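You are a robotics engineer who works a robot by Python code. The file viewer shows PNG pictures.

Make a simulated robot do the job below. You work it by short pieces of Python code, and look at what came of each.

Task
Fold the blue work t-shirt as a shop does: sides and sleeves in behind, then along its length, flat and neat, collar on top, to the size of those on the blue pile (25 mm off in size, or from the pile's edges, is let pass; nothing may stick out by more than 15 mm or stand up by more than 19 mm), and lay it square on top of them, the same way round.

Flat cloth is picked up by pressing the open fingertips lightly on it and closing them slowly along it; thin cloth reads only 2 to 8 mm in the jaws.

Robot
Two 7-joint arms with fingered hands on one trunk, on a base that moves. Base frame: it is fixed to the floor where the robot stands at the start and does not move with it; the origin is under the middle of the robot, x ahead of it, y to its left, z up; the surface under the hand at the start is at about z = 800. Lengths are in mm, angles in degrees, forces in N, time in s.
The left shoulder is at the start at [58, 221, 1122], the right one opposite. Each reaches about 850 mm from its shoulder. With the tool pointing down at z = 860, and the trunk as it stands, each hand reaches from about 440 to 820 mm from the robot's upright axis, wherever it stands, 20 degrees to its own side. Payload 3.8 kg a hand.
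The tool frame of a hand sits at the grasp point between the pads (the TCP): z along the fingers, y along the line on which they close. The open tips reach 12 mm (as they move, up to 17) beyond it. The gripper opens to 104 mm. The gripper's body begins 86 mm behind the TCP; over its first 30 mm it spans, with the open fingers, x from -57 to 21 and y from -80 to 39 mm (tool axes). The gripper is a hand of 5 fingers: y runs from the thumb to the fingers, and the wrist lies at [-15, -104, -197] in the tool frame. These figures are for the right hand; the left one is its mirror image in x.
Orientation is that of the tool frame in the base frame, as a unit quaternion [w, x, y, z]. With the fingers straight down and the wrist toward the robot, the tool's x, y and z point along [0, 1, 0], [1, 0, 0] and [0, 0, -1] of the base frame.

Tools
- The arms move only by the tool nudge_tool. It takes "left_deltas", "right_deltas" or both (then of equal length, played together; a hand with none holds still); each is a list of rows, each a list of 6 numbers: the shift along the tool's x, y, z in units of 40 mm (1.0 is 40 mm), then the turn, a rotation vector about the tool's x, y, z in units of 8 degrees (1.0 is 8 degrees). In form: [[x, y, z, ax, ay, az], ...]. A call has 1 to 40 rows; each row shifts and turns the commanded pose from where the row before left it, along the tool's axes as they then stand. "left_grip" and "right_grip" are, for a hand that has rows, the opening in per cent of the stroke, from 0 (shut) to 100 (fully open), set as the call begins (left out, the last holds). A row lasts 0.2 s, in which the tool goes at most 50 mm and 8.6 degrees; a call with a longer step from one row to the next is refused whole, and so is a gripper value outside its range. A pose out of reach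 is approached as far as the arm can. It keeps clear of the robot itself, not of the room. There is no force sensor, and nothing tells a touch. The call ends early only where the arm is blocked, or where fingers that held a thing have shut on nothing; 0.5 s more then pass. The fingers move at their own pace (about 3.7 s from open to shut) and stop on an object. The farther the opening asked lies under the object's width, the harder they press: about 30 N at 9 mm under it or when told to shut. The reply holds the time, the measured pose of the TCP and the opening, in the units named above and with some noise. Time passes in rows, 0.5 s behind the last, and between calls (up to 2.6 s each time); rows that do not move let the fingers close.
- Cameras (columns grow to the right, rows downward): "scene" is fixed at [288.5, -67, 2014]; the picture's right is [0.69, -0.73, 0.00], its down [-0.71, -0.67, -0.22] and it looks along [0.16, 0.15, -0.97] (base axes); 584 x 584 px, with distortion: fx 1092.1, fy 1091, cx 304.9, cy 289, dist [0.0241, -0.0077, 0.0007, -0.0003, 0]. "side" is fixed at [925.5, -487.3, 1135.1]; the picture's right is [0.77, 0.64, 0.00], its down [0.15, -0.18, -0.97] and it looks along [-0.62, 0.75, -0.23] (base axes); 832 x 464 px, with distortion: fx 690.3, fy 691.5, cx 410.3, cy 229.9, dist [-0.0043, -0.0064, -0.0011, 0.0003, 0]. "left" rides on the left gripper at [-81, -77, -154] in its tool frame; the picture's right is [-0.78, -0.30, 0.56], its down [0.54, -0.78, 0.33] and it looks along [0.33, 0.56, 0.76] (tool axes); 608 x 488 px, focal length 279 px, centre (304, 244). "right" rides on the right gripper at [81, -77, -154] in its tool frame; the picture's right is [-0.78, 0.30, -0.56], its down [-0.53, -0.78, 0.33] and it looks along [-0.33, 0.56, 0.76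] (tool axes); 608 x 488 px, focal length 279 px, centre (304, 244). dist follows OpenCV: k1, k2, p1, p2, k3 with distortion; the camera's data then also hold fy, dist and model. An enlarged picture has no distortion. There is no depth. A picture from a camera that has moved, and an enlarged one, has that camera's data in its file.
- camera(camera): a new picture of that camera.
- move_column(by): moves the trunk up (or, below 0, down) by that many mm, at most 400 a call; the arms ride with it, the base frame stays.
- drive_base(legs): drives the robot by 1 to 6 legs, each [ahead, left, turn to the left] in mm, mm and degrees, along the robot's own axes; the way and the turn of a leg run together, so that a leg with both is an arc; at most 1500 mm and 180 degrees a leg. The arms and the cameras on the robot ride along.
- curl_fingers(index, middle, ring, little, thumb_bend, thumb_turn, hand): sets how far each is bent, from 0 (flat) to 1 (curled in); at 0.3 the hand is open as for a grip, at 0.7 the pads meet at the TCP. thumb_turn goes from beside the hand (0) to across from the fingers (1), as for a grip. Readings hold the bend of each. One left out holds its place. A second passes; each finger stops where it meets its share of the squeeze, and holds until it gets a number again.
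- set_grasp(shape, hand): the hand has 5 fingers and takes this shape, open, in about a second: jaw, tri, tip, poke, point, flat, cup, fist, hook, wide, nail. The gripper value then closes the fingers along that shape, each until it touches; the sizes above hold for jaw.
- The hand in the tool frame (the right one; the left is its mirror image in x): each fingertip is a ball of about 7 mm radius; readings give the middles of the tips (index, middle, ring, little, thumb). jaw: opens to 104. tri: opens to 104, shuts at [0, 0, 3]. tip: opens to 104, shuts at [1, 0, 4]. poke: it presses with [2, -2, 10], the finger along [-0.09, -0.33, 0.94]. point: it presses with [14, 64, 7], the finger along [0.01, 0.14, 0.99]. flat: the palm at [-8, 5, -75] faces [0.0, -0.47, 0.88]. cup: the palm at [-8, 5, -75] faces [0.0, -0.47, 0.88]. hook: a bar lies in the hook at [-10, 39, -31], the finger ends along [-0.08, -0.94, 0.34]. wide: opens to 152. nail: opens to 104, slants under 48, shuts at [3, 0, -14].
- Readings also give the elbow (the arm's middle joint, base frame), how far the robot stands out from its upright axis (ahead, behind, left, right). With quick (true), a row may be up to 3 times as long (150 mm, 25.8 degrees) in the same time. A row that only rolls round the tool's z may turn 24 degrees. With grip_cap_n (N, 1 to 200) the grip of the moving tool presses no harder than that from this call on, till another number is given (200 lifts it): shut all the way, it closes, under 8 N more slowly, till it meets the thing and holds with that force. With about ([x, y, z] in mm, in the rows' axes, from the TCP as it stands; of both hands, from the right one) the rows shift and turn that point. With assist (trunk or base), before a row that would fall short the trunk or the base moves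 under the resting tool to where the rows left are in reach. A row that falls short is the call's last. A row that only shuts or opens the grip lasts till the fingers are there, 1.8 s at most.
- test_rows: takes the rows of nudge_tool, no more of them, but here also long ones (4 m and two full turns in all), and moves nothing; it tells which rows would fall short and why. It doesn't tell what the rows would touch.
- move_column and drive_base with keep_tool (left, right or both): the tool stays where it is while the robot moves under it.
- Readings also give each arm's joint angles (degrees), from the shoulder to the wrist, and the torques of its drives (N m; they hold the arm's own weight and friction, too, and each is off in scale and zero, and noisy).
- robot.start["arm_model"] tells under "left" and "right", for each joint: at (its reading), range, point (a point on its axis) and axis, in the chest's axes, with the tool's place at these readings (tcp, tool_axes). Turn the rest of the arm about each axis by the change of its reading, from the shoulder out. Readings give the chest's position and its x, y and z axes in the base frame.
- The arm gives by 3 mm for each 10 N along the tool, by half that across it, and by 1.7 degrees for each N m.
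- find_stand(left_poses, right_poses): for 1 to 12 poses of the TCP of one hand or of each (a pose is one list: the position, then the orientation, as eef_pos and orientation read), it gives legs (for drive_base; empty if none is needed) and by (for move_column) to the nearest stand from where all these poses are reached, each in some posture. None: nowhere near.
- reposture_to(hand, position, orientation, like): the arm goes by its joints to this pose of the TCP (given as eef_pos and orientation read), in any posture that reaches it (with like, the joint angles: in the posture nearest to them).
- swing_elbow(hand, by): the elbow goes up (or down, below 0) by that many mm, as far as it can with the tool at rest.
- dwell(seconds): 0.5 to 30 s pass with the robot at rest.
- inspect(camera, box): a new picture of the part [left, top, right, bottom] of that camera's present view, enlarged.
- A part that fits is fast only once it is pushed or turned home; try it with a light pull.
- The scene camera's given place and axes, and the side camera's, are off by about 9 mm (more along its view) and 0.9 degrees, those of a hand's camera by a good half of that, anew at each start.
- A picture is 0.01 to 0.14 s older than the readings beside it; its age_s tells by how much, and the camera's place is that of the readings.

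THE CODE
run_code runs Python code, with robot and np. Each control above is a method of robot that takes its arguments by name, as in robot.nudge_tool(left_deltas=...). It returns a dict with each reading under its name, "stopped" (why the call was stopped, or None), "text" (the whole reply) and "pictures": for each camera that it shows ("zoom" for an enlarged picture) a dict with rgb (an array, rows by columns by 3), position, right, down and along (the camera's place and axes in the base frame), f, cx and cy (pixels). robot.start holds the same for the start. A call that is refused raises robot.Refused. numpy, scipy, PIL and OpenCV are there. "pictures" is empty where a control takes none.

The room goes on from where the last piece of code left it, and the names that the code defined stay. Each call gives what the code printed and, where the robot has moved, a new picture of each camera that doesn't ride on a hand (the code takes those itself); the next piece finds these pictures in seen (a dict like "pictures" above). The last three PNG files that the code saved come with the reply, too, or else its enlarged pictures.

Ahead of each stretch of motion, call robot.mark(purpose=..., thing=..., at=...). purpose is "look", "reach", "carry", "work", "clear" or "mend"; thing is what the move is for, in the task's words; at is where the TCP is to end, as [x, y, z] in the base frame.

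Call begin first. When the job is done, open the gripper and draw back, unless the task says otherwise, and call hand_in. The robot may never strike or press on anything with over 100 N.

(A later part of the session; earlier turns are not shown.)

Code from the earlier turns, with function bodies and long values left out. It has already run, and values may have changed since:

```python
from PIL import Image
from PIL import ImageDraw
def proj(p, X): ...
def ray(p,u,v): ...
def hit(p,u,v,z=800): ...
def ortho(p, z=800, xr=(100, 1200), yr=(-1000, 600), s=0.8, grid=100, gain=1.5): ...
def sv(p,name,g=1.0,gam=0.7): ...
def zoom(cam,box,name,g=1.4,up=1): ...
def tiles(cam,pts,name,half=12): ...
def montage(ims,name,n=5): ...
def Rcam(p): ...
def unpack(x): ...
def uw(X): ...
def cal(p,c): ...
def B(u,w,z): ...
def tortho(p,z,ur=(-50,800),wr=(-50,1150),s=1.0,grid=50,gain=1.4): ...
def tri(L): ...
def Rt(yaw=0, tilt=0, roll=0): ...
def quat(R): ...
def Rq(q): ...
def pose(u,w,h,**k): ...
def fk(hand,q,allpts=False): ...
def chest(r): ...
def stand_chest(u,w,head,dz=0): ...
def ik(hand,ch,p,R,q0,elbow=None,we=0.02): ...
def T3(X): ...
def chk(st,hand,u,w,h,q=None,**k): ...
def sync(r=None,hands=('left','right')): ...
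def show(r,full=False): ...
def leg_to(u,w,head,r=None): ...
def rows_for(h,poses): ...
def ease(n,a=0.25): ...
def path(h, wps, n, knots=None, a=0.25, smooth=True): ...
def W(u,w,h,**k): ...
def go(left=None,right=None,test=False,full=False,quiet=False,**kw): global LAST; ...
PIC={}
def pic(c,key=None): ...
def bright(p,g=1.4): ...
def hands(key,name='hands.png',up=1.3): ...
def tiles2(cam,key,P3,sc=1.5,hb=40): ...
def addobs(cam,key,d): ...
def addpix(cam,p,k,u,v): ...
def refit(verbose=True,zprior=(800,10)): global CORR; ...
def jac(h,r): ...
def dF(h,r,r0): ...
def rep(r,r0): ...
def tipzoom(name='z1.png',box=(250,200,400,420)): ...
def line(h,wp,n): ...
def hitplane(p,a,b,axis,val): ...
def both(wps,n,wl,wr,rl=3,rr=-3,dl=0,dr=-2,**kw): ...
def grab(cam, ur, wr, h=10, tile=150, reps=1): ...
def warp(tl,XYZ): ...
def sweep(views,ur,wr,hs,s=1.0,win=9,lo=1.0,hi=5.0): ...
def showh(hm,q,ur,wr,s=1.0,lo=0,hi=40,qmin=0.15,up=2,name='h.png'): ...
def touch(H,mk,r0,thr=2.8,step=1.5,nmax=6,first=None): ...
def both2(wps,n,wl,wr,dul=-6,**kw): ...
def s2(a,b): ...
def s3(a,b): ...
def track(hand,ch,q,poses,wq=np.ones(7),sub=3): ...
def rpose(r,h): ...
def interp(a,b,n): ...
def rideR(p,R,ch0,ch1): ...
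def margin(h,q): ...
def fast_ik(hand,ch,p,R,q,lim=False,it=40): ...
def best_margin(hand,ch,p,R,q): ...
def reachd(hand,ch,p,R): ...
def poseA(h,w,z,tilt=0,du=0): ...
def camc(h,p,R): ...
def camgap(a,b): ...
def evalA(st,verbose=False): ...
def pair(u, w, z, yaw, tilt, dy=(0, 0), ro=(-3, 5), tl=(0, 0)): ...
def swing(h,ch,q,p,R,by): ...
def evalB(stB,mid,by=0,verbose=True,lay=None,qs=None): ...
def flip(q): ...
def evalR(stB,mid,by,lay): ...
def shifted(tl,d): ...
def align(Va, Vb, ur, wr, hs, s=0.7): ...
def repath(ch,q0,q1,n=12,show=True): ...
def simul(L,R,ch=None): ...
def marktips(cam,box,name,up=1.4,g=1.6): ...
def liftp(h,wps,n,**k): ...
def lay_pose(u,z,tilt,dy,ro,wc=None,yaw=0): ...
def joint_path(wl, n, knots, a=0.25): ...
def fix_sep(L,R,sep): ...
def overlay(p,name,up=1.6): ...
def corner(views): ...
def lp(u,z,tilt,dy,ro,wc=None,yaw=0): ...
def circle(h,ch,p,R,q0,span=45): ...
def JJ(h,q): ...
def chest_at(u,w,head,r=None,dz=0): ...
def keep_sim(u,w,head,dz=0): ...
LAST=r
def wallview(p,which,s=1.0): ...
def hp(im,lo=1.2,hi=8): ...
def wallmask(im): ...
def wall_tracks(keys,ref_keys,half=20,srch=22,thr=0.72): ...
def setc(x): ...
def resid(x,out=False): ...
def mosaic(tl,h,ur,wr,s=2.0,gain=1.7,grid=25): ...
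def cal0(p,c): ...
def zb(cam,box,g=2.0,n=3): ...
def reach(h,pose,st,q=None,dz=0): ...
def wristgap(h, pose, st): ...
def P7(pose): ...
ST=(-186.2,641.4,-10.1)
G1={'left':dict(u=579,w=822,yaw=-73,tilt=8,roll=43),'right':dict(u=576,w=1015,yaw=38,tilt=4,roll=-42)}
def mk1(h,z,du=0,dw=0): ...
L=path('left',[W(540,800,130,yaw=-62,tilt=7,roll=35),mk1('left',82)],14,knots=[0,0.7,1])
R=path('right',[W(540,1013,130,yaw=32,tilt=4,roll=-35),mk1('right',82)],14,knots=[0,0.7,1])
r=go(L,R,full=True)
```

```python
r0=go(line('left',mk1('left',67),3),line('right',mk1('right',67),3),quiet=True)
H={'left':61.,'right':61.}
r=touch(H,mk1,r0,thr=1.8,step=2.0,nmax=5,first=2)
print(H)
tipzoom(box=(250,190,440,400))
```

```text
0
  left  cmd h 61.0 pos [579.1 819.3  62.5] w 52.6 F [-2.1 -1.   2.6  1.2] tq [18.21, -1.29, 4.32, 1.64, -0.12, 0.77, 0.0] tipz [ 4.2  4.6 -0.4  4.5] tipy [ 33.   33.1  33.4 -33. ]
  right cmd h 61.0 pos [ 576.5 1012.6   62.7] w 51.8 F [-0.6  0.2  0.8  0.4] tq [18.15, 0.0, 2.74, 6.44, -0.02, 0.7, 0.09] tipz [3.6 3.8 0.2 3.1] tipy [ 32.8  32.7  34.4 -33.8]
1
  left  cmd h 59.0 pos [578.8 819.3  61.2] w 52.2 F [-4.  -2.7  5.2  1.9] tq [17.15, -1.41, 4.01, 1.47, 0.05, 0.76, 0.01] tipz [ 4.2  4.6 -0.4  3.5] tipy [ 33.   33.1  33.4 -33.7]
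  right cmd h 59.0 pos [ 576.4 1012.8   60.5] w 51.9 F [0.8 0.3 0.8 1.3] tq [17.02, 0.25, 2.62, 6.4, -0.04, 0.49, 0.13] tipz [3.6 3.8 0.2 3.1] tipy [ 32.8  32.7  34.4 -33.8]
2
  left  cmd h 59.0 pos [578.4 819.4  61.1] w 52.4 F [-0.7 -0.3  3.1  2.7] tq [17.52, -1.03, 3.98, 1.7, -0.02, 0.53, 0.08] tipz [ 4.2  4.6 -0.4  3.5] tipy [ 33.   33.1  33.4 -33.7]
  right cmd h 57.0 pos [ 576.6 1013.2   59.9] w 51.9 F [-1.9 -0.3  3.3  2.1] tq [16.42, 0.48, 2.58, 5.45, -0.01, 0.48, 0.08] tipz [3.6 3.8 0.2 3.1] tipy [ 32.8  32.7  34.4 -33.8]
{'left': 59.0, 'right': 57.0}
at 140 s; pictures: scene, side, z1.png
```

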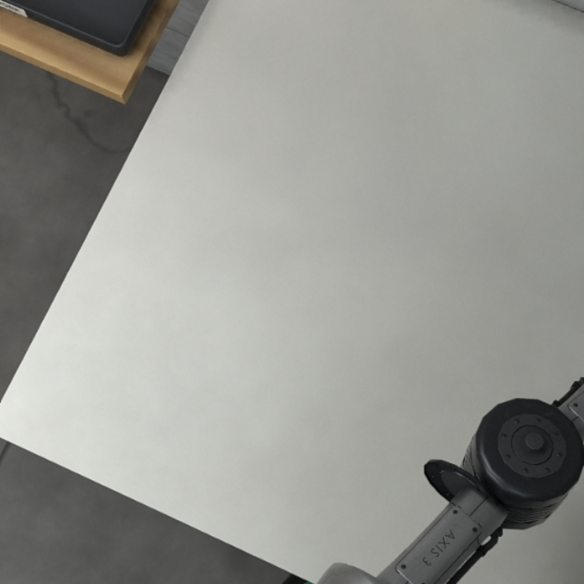

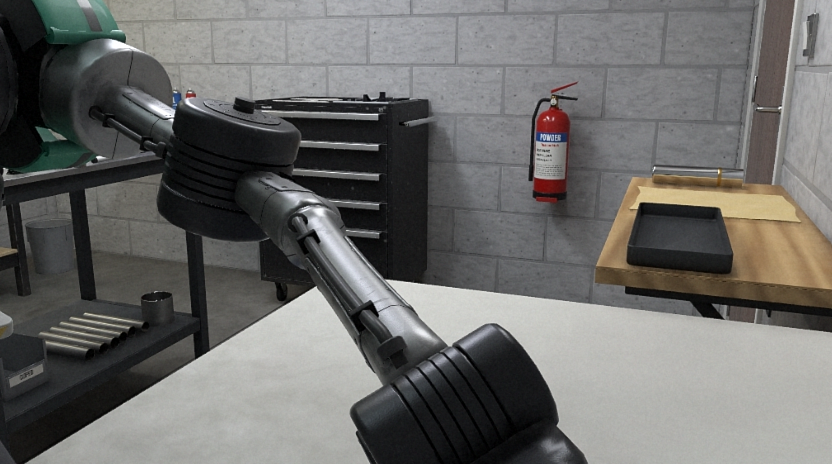

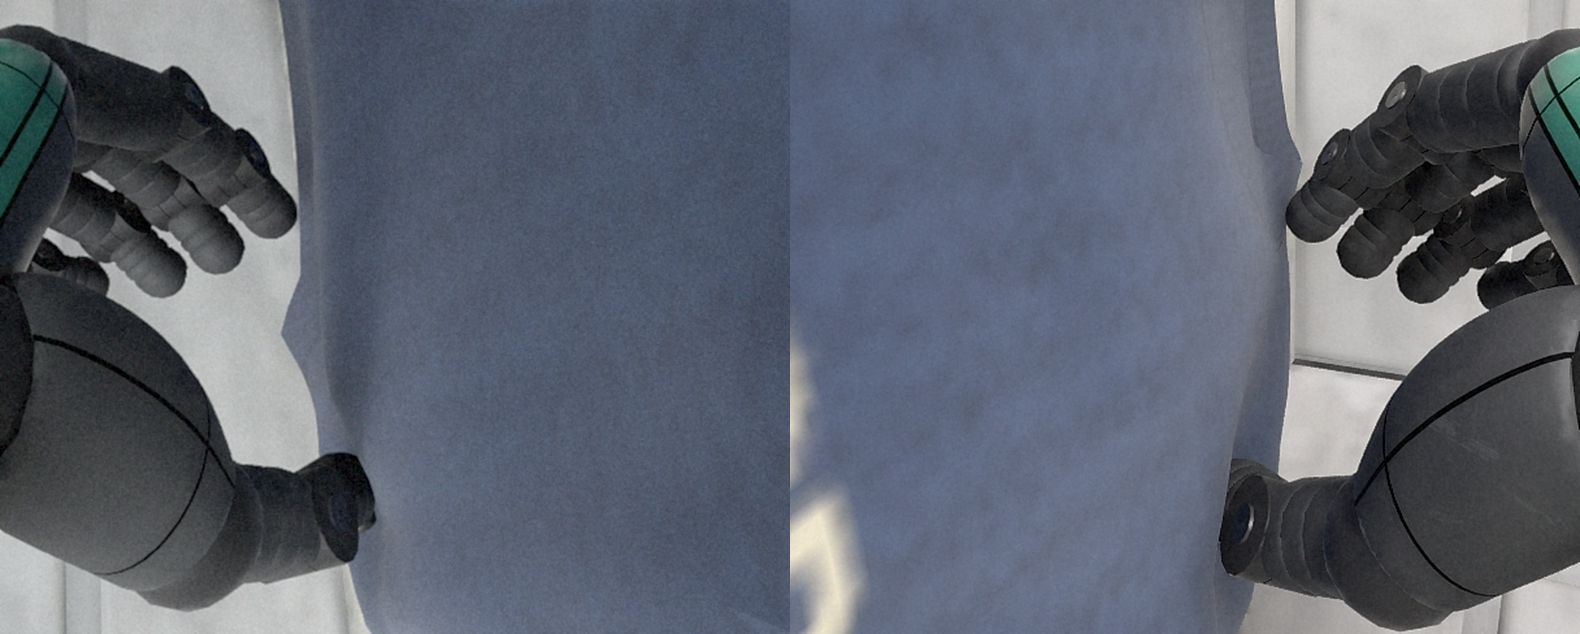

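```python
G1['left'].update(tilt=4,roll=46,u=577.5); G1['right'].update(tilt=0,roll=-43,u=575.5)
print([wristgap(h,mk1(h,55),ST) for h in G1])
r=go(line('left',mk1('left',56.5),2),line('right',mk1('right',54.8),2),quiet=True); rep(r,r0)
tipzoom('z0.png',box=(250,190,440,400))
if not r['stopped']:
    r=go(line('left',mk1('left',54.5),11),line('right',mk1('right',55.3),11),left_grip=0,right_grip=0,full=True); rep(r,r0)
    tipzoom(box=(250,190,440,400))
    hands('c7')
```

```text
[np.float64(616.643308450592), np.float64(608.4224054460144)]
  left  cmd h 56.5 pos [577.5 819.2  58.5] w 52.2 F [-2.4 -1.3  4.9  3. ] tq [16.92, -1.29, 4.08, 1.36, 0.1, 0.59, 0.09] tipz [ 4.2  4.6 -0.4  2.5] tipy [ 33.   33.1  33.4 -34.1]
  right cmd h 54.8 pos [ 575.7 1013.2   56.9] w 51.4 F [-1.  -0.5  3.2  2.6] tq [16.22, 0.73, 2.49, 5.34, -0.04, 0.38, 0.12] tipz [3.6 3.8 0.2 2.8] tipy [ 32.8  32.7  34.4 -33. ]
t 145.6 stopped None base [-186.2  641.4] -10.1 chest z 1129.0
left [577.1 819.9  57.4] w=0.0 elbow [175. 535. 256.] err [-0.4 -2.1  2.9] rot [-0.2  0.1 -0.2]
   q [85.0, -5.0, -84.7, 31.1, 45.0, -25.7, -19.4] tq [16.36, -0.9, 3.7, 1.55, -0.15, 0.49, 0.04] 
   tips [[-6.0, 1.4, 4.3], [9.9, -2.9, 2.7], [26.9, 0.1, 0.1], [42.5, 1.2, -11.8], [0.4, -7.0, 3.2]] bend [0.7, 0.73, 0.72, 0.72, 0.71, 1.0]
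right [ 575.6 1012.9   56.8] w=0.0 elbow [ 89. 952. 212.] err [ 0.1 -2.1  1.5] rot [-0.1 -0.2  0.1]
   q [71.3, 10.5, -28.0, 37.3, 26.8, -39.9, -54.1] tq [17.15, 0.89, 2.81, 5.89, -0.19, 0.58, 0.04] 
   tips [[6.5, 5.5, 4.7], [-11.8, -4.8, 2.1], [-27.4, -0.3, -0.1], [-42.9, 1.6, -11.9], [-1.7, -4.7, 2.5]] bend [0.68, 0.73, 0.72, 0.72, 0.71, 1.0]
  left  cmd h 54.5 pos [577.1 819.9  57.4] w 0.0 F [-2.2 -0.5  4.2  3.1] tq [16.36, -0.9, 3.7, 1.55, -0.15, 0.49, 0.04] tipz [4.3 2.7 0.1 3.2] tipy [ 1.4 -2.9  0.1 -7. ]
  right cmd h 55.3 pos [ 575.6 1012.9   56.8] w 0.0 F [-0.7 -1.   1.7  1.2] tq [17.15, 0.89, 2.81, 5.89, -0.19, 0.58, 0.04] tipz [ 4.7  2.1 -0.1  2.5] tipy [ 5.5 -4.8 -0.3 -4.7]
at 146 s; pictures: scene, side, z0.png, z1.png, hands.png
```

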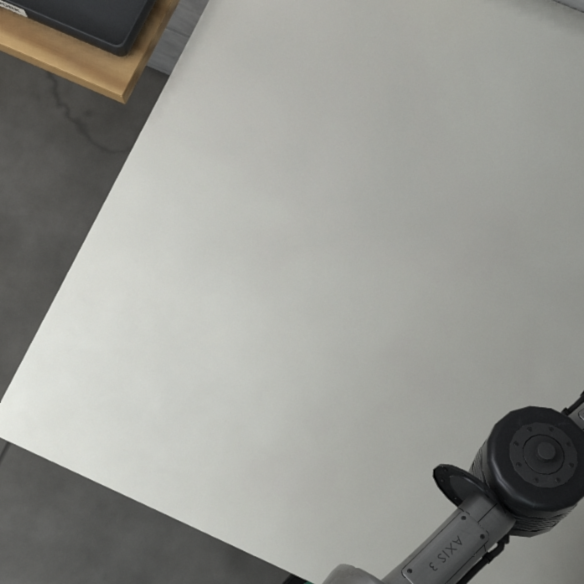

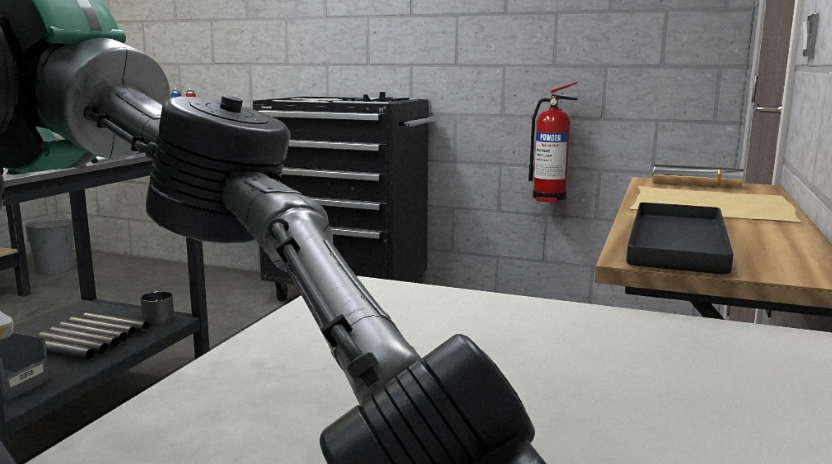

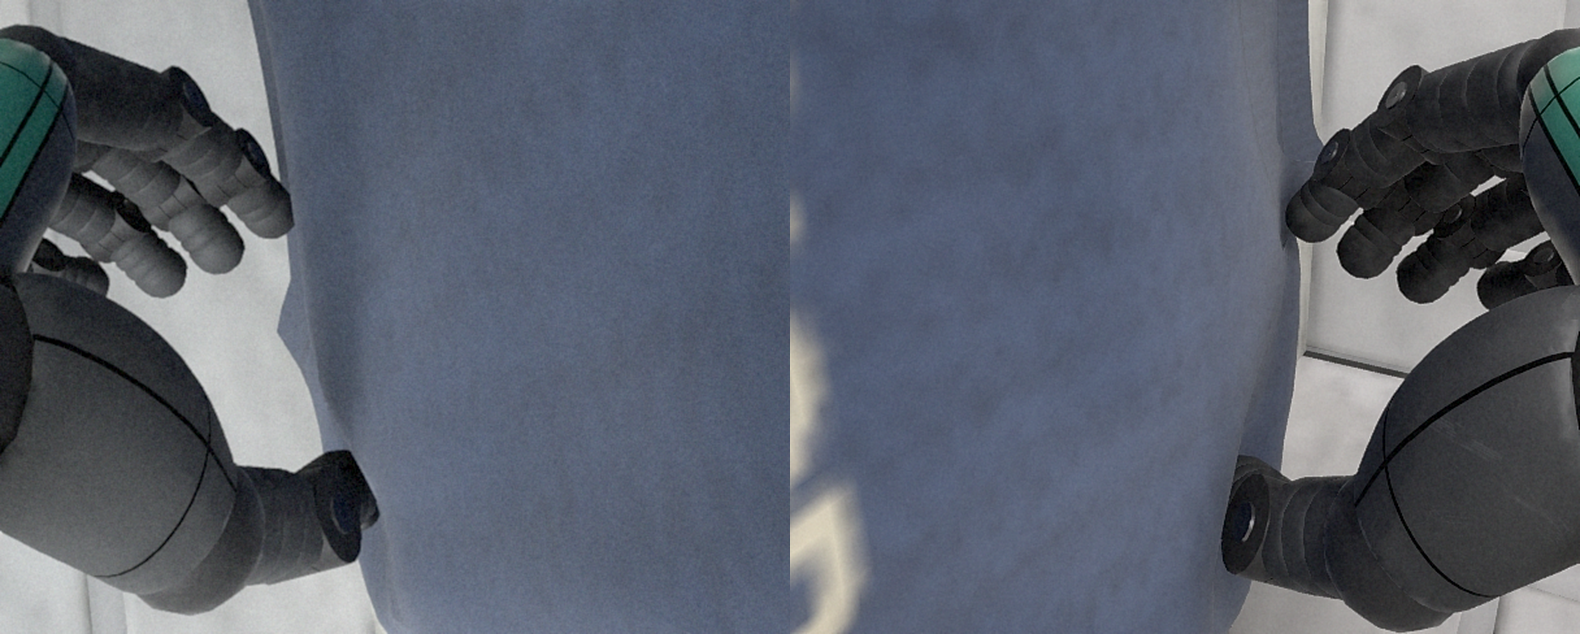

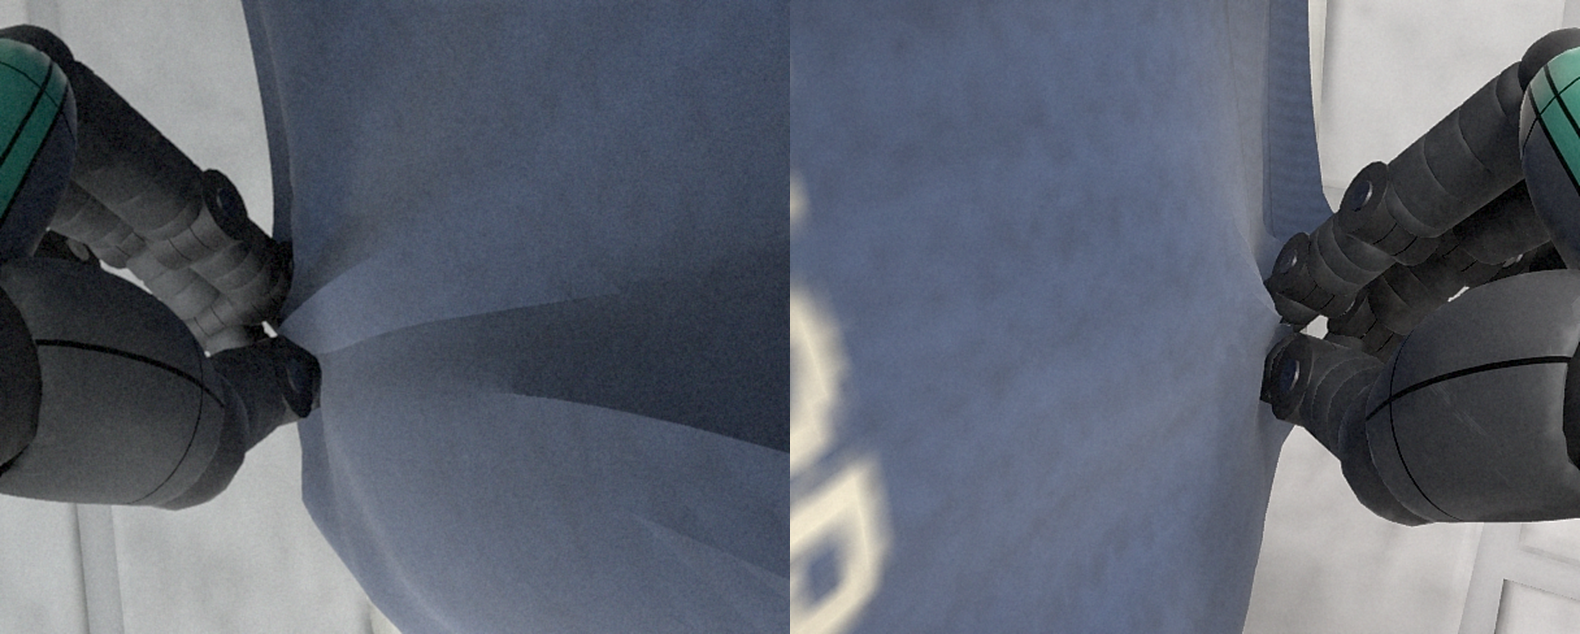

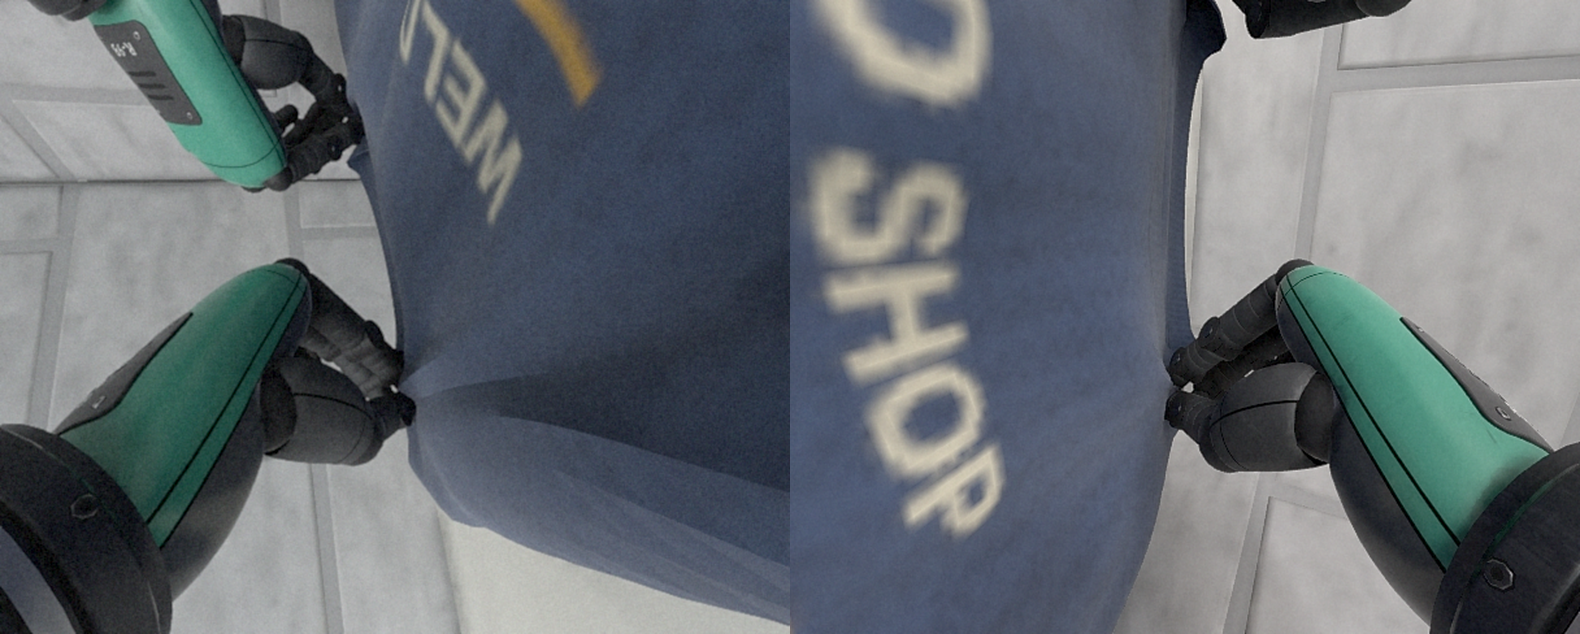

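```python
robot.mark(purpose='mend', thing='blue work t-shirt', at=[float(v) for v in W(555,1015,100)[0]])
L=path('left',[W(562,822,98,yaw=-70,tilt=4,roll=42)],5); R=path('right',[W(560,1015,98,yaw=37,tilt=0,roll=-40)],5)
r=go(L,R,full=True)
tipzoom(box=(250,190,440,400))
hands('c8')
```

```text
t 147.2 stopped None base [-186.2  641.4] -10.1 chest z 1129.0
left [562.9 819.4  98.7] w=0.0 elbow [186. 510. 272.] err [ 0.9 -2.6  0.7] rot [-0.   0.4 -0.1]
   q [88.2, -0.1, -82.3, 42.9, 43.8, -36.5, -13.2] tq [18.49, -1.21, 5.46, 1.48, -0.36, 0.84, -0.06] 
   tips [[-6.0, 1.4, 4.3], [9.9, -2.9, 2.7], [26.9, 0.1, 0.1], [42.5, 1.2, -11.8], [0.4, -7.0, 3.2]] bend [0.7, 0.73, 0.72, 0.72, 0.72, 1.0]
right [ 561.  1012.7   97.9] w=0.0 elbow [ 82. 967. 211.] err [ 1.  -2.3 -0.1] rot [0.  0.1 0. ]
   q [70.7, 13.6, -26.6, 47.8, 27.2, -50.9, -50.2] tq [18.54, 0.22, 3.69, 6.64, -0.14, 0.73, 0.02] 
   tips [[5.0, 6.2, 4.3], [-11.8, -4.8, 2.1], [-27.4, -0.3, -0.1], [-42.9, 1.6, -11.9], [-0.8, -3.7, 1.7]] bend [0.68, 0.73, 0.72, 0.72, 0.71, 1.0]
at 147 s; pictures: scene, side, z1.png, hands.png
```

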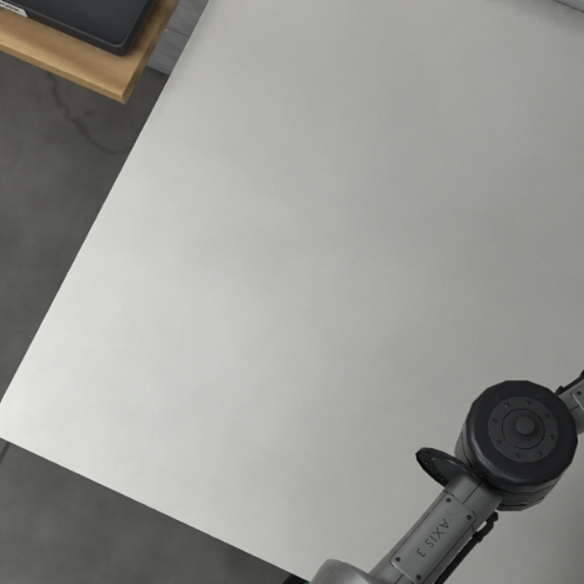

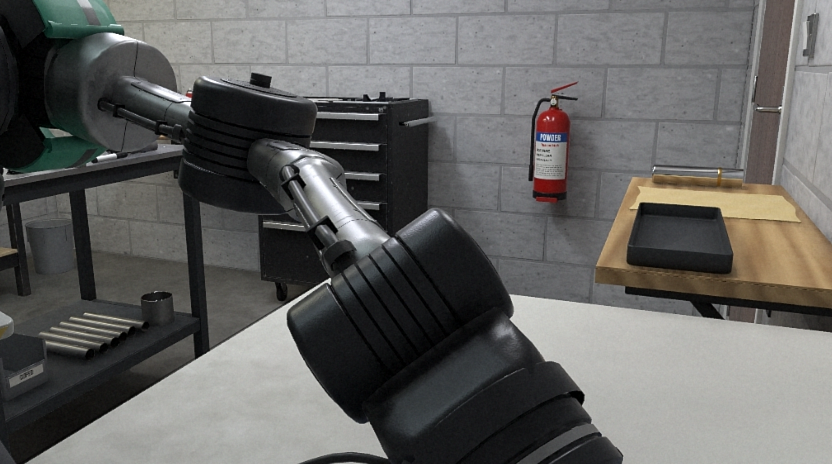

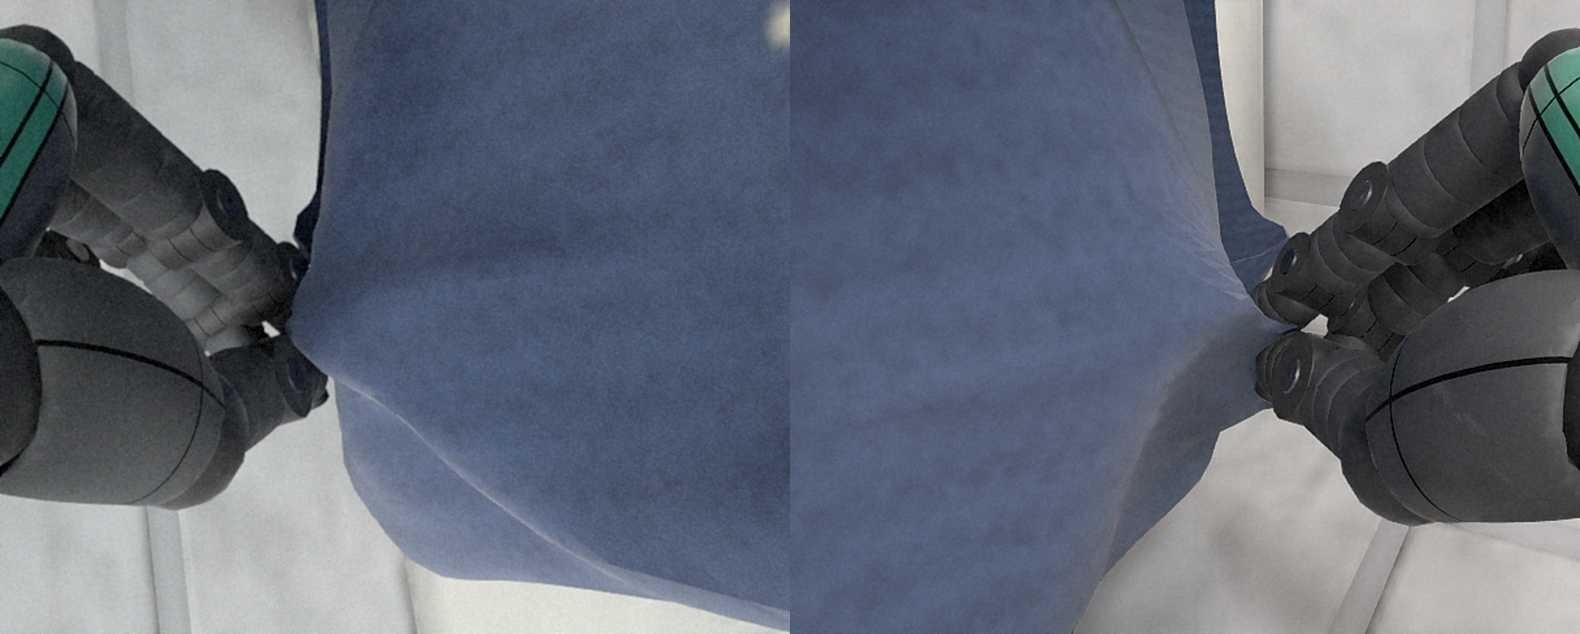

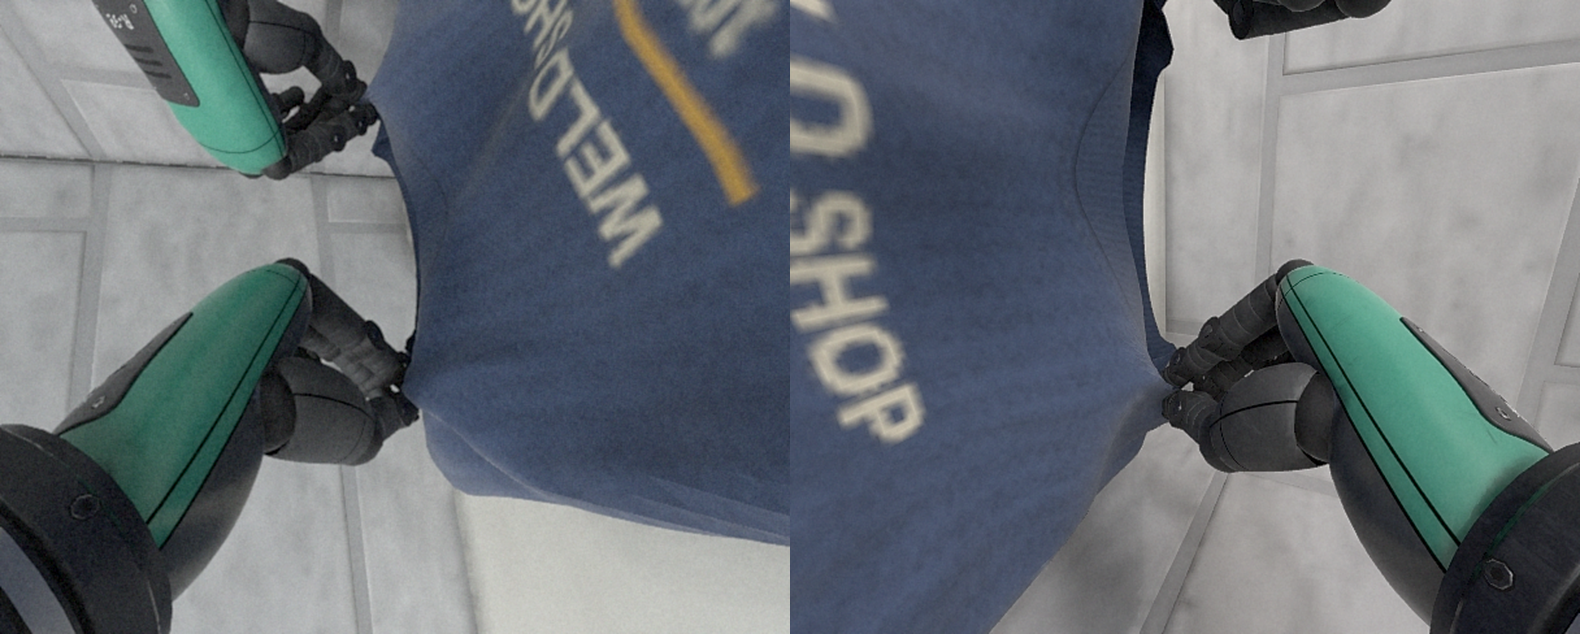

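```python
AL=W(440,824,165,yaw=-55,tilt=2,roll=14); AR=W(440,1015,165,yaw=10,tilt=0,roll=-14)
robot.mark(purpose='mend', thing='blue work t-shirt', at=[float(v) for v in AR[0]])
L=path('left',[W(515,823,140,yaw=-63,tilt=3,roll=30),AL],11,knots=[0,0.45,1]); R=path('right',[W(514,1015,140,yaw=25,tilt=0,roll=-29),AR],11,knots=[0,0.45,1])
print('camgap',min(camgap(a,b) for a,b in zip(L,R))); o=simul(L,R); print('right wrist w',max(x[3][1] for x in o['right']))
r=go(L,R,full=True)
hands('c9')
```

```text
camgap 98.0544812178094
left max err 0.2 min margin 22 end q [ 92.   9. -72.  69.  56. -66.  10.] elbow [199. 466. 294.] max elbow w 513
right max err 0.1 min margin 27 end q [ 63.  20. -16.  79.  24. -88. -14.] elbow [  52. 1000.  185.] max elbow w 1000
right wrist w 1000.5
t 149.8 stopped None base [-186.2  641.4] -10.1 chest z 1129.3
left [440.3 821.2 165.8] w=0.0 elbow [198. 462. 295.] err [ 0.3 -2.8  0.8] rot [ 0. -0. -0.]
   q [91.8, 9.5, -72.7, 69.6, 56.1, -66.3, 10.2] tq [17.74, -0.83, 7.61, 1.75, -0.29, 0.66, -0.09] 
   tips [[-6.0, 1.4, 4.3], [10.3, -1.8, 2.5], [26.9, 0.1, 0.1], [42.5, 1.2, -11.8], [0.9, -5.8, 3.2]] bend [0.7, 0.72, 0.72, 0.72, 0.72, 1.0]
right [ 439.9 1012.8  165.3] w=0.0 elbow [ 52. 999. 185.] err [-0.1 -2.2  0.3] rot [ 0.1  0.1 -0.1]
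   q [63.2, 19.8, -15.5, 78.9, 23.9, -88.2, -13.8] tq [16.77, 1.51, 3.88, 5.66, -0.14, 0.58, -0.01] 
   tips [[5.0, 6.2, 4.3], [-11.8, -4.8, 2.1], [-27.4, -0.3, -0.1], [-42.9, 1.6, -11.9], [-0.8, -3.7, 1.7]] bend [0.68, 0.73, 0.72, 0.72, 0.71, 1.0]
at 150 s; pictures: scene, side, hands.png
```

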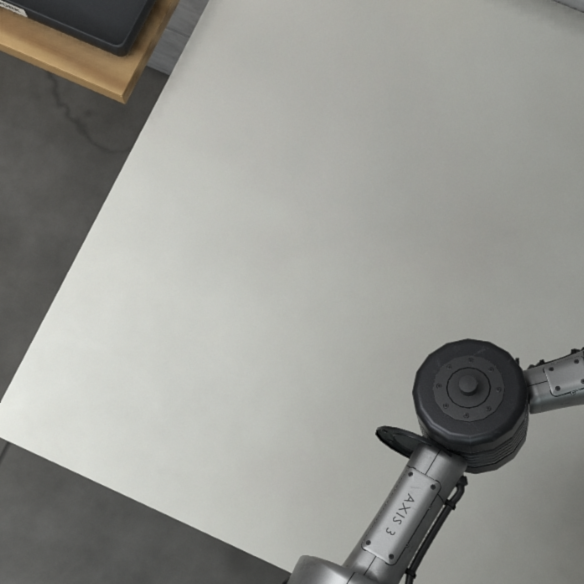

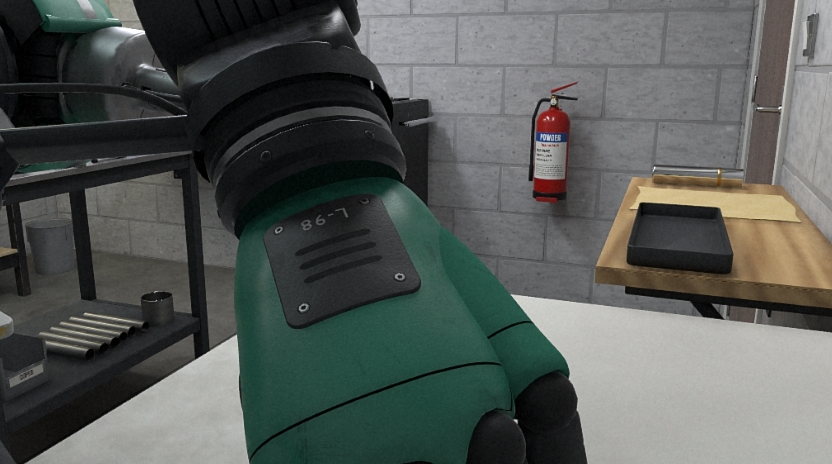

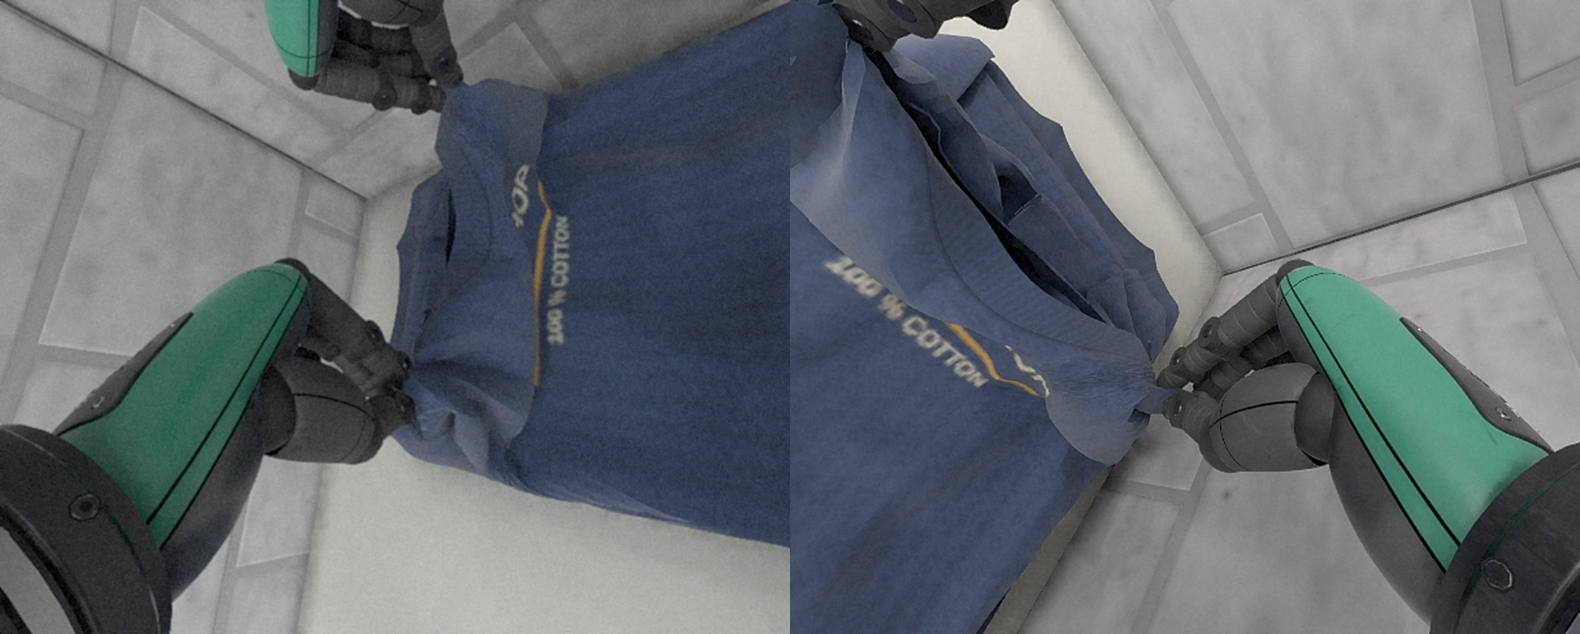

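```python
z1,I1=zb('right',[0,0,320,257],g=2.3); z2,I2=zb('left',[260,100,440,380],g=2.6)
I1.resize((1264,1014),Image.LANCZOS).save('z.png')
ur,wr=(400,690),(720,1120)
V9={c:grab(c,ur,wr,h=50,tile=130) for c in ('left','right')}
montage([mosaic(V9[c],48,ur,wr,s=1.95,gain=2.2) for c in ('left','right')],'o.png',2)
```

```text
at 150 s; pictures: z.png, o.png
```

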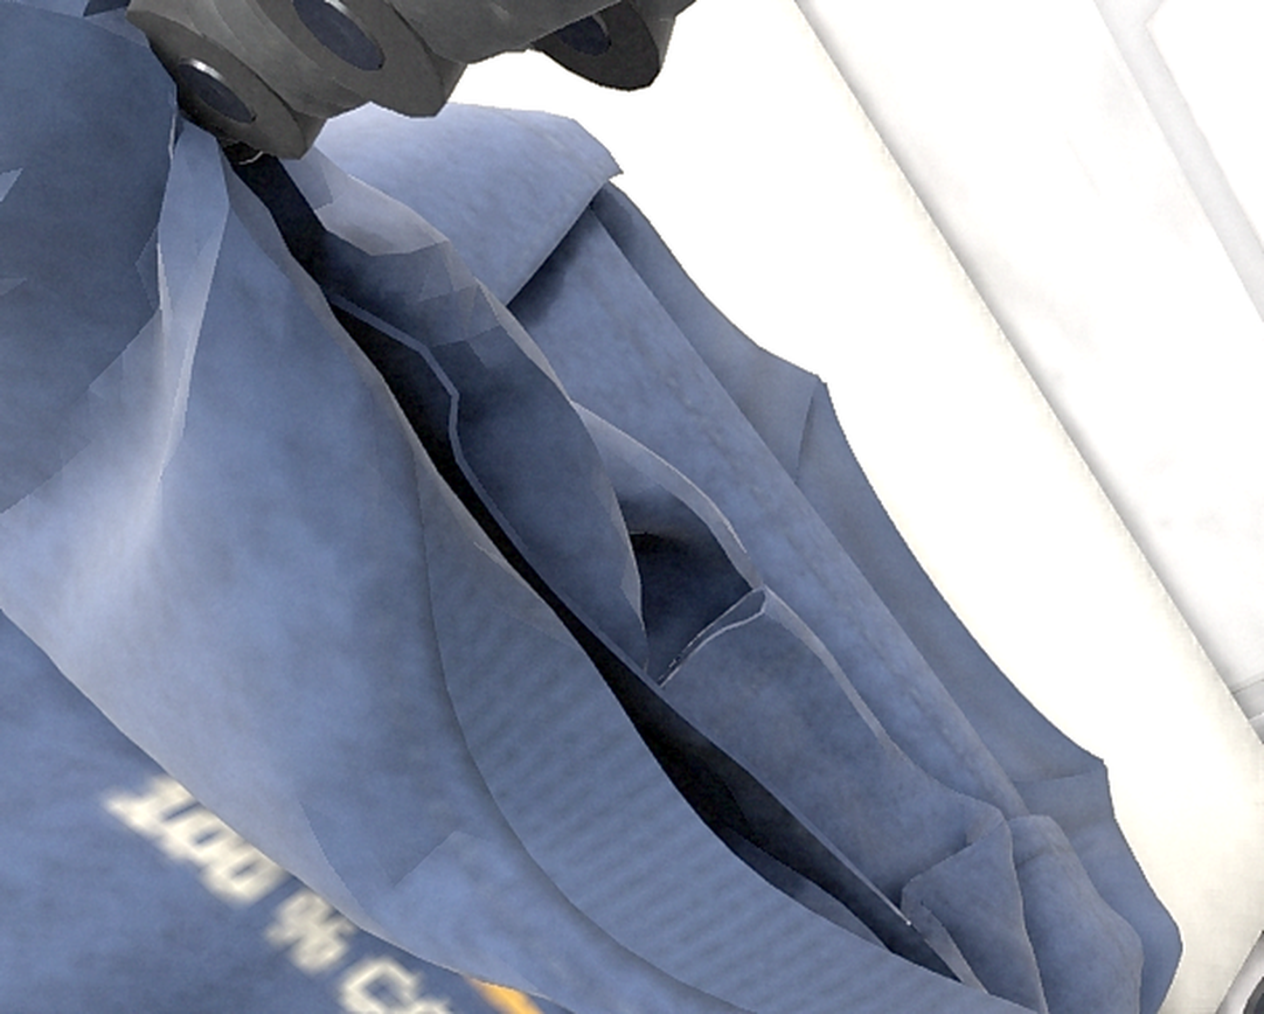

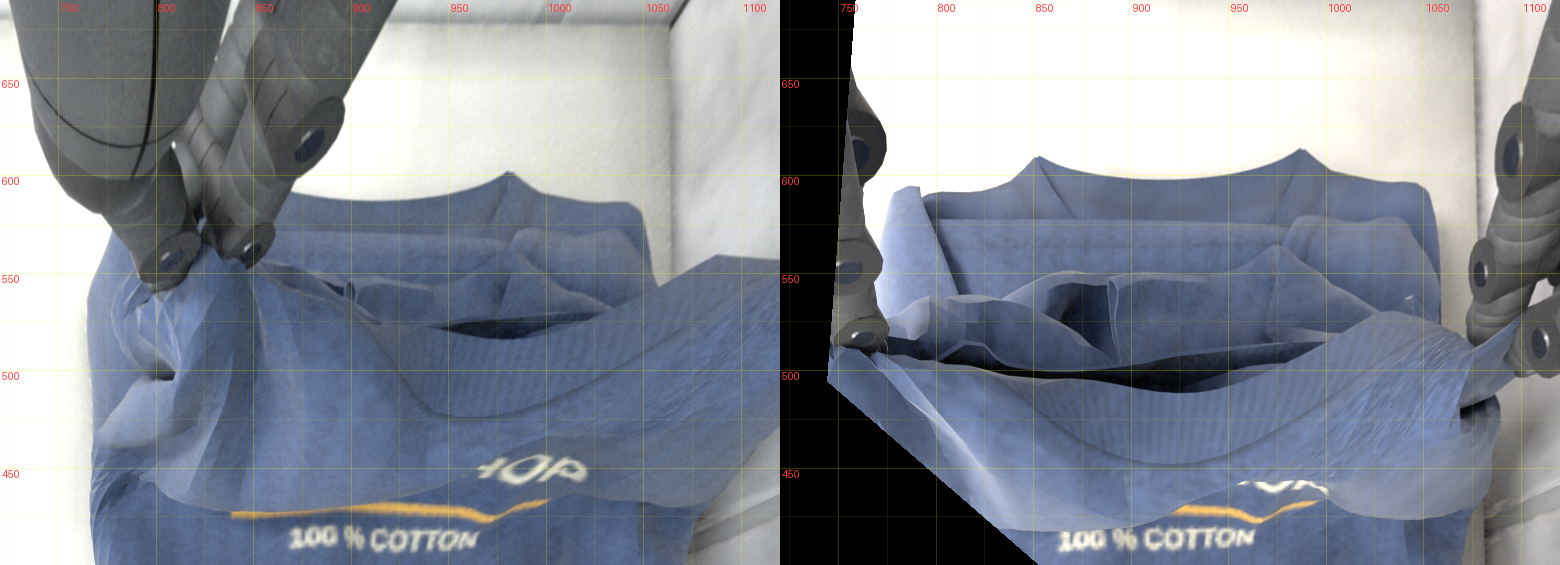

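```python
print('start base',uw([0,0]))
ims=[]
for key in [('v','right'),('x','right'),('u','left'),('t','left'),('t','side'),('c7','right')]:
    I=tortho(cal0(PIC[key],key[1]),0.,ur=(-1200,200),wr=(-200,1300),s=0.35,grid=200,gain=1.6); ImageDraw.Draw(I).text((200,20),str(key),fill=(0,255,0)); ims.append(I)
montage(ims,'o.png',3)
bright(PIC['v','right'],1.5).resize((1216,976),Image.LANCZOS).save('o2.png')
```

```text
start base [-217.14610625  218.6799326 ]
at 150 s; pictures: o.png, o2.png
```

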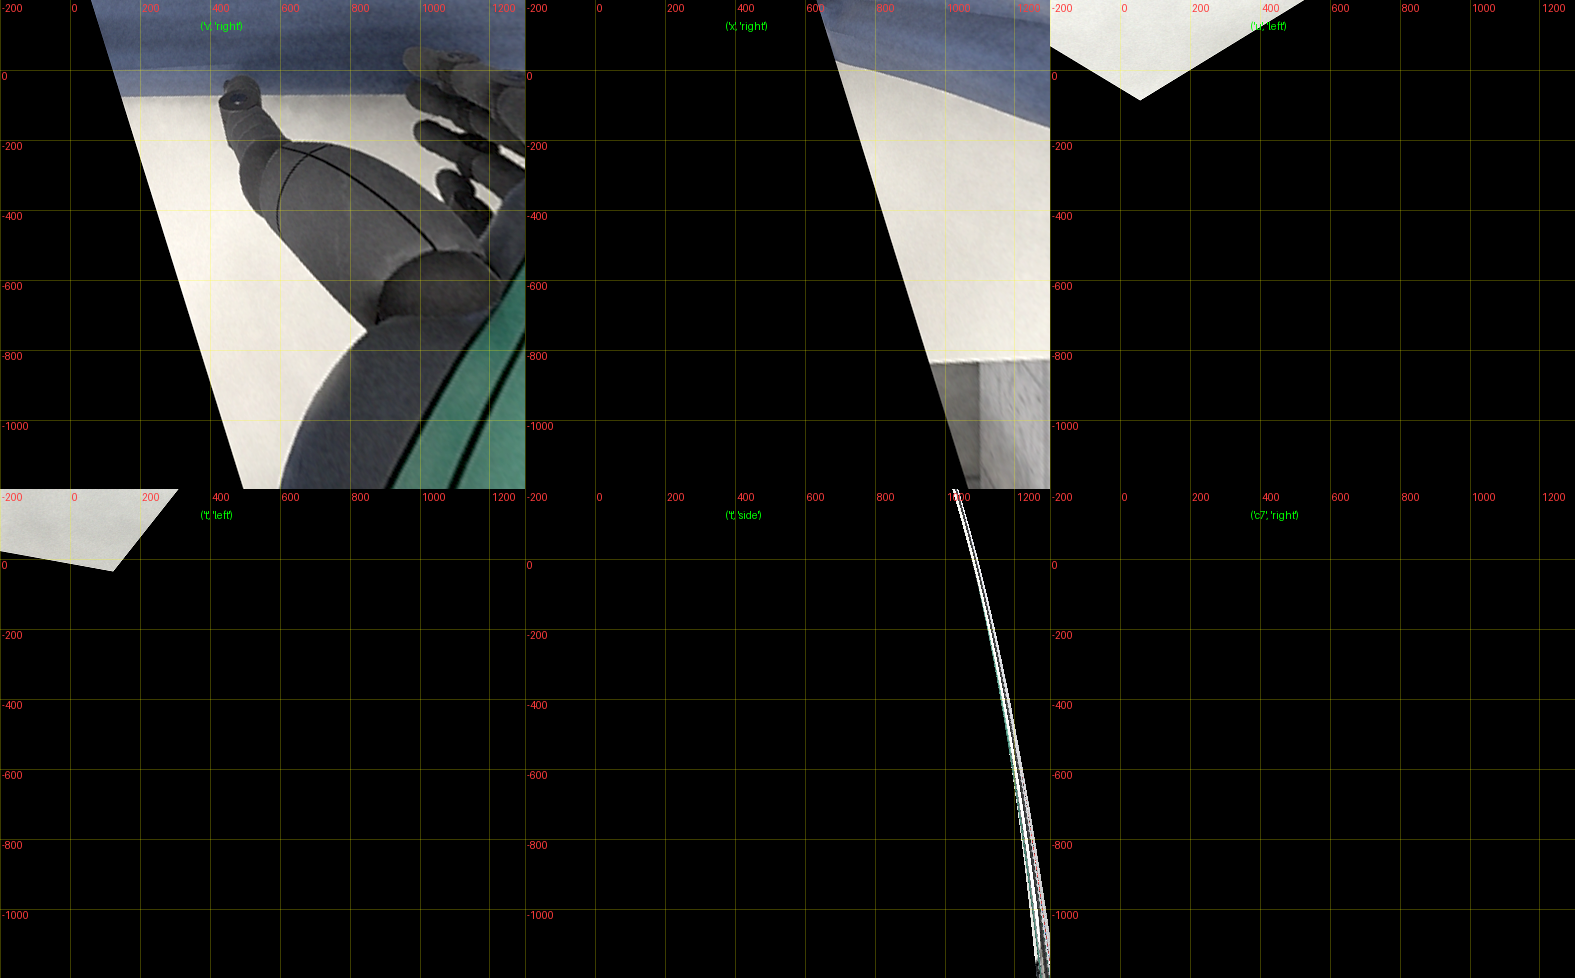

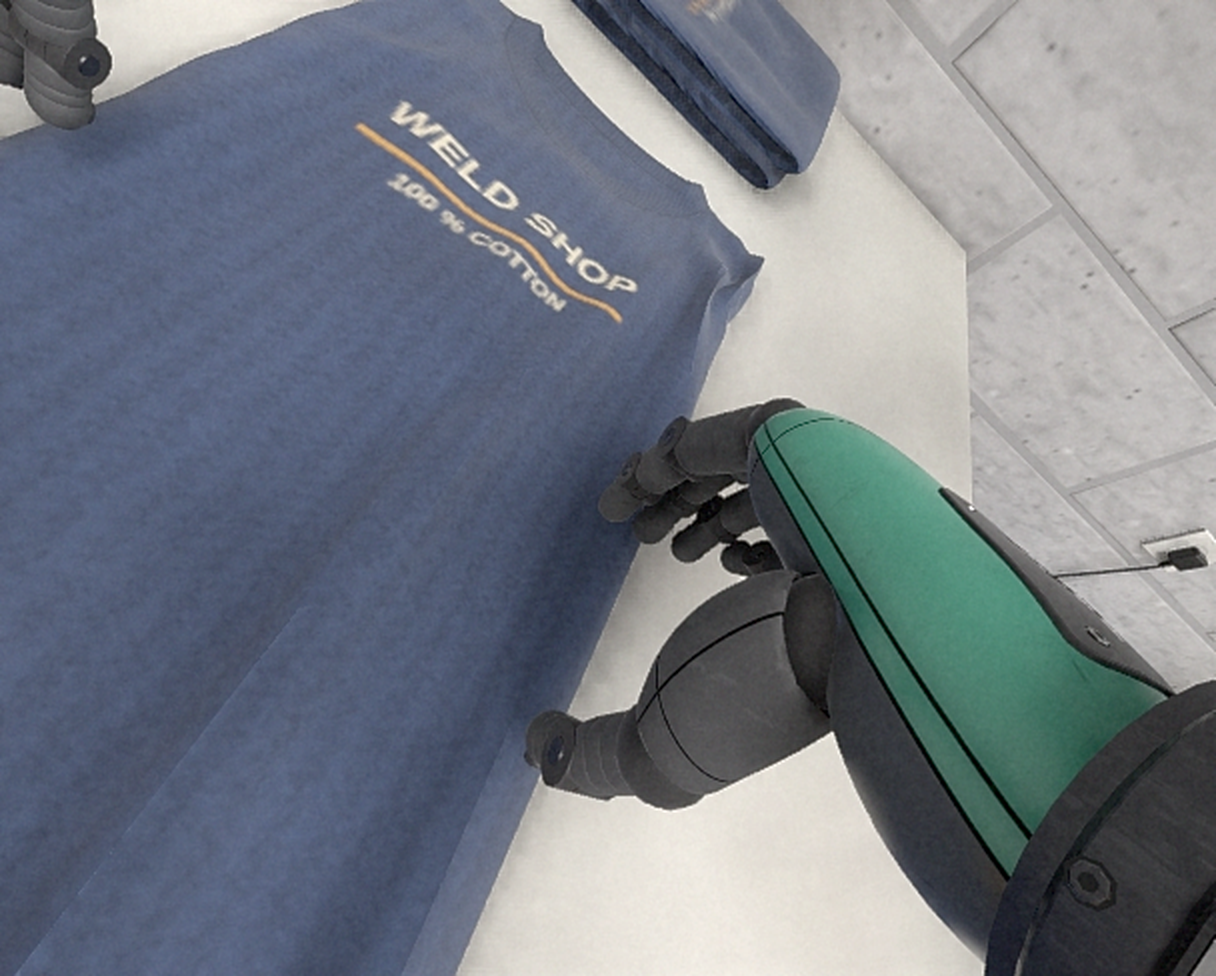

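```python
for ueq in (200,170,140):
    EL=W(ueq,822,30,yaw=-50,tilt=-5,roll=5); ER=W(ueq,1015,30,yaw=0,tilt=-5,roll=-8)
    L=path('left',[W(ueq+90,822,130,yaw=-52,tilt=-2,roll=10),EL],14); R=path('right',[W(ueq+90,1015,130,yaw=5,tilt=-2,roll=-10),ER],14)
    print(ueq,'camgap',round(camgap(EL,ER))); simul(L,R); t_=robot.test_rows(left_deltas=rows_for('left',L),right_deltas=rows_for('right',R)); print(t_['text'][:300])
```

```text
200 camgap 91
left max err 0.2 min margin 32 end q [ 76.  15. -85. 109.  40. -79.  51.] elbow [179. 430. 214.] max elbow w 463
right max err 0.2 min margin 13 end q [  8.  28.   7. 128.  26. -93.  -2.] elbow [-171. 1008.   69.] max elbow w 1028
every row is in reach
left fingertips at the last pose, as now bent (base frame): [[588.0, -439.0, 821.0], [593.0, -424.0, 824.0], [604.0, -411.0, 828.0], [613.0, -399.0, 842.0], [585.0, -430.0, 823.0]]
right fingertips at the last pose, as now bent (base frame): [[656.0, -609.0, 820.0], [652.0, -62
170 camgap 91
left max err 0.3 min margin 31 end q [ 76.  14. -86. 113.  39. -82.  55.] elbow [178. 435. 211.] max elbow w 462
right max err 0.3 min margin 10 end q [  1.  26.  12. 134.  26. -93.  -3.] elbow [-199.  999.   66.] max elbow w 1030
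every row is in reach
left fingertips at the last pose, as now bent (base frame): [[560.0, -449.0, 821.0], [565.0, -434.0, 824.0], [575.0, -421.0, 828.0], [585.0, -409.0, 842.0], [557.0, -439.0, 824.0]]
right fingertips at the last pose, as now bent (base frame): [[628.0, -619.0, 820.0], [624.0, -63
140 camgap 91
left max err 0.2 min margin 28 end q [ 76.  13. -88. 116.  37. -85.  59.] elbow [177. 443. 209.] max elbow w 462
right max err 0.3 min margin 5 end q [ -5.  24.  16. 139.  27. -93.  -5.] elbow [-228.  986.   65.] max elbow w 1032
every row is in reach
left fingertips at the last pose, as now bent (base frame): [[532.0, -459.0, 821.0], [536.0, -443.0, 824.0], [547.0, -430.0, 828.0], [557.0, -419.0, 841.0], [528.0, -449.0, 823.0]]
right fingertips at the last pose, as now bent (base frame): [[599.0, -629.0, 820.0], [596.0, -64
at 150 s; pictures: scene, side
```

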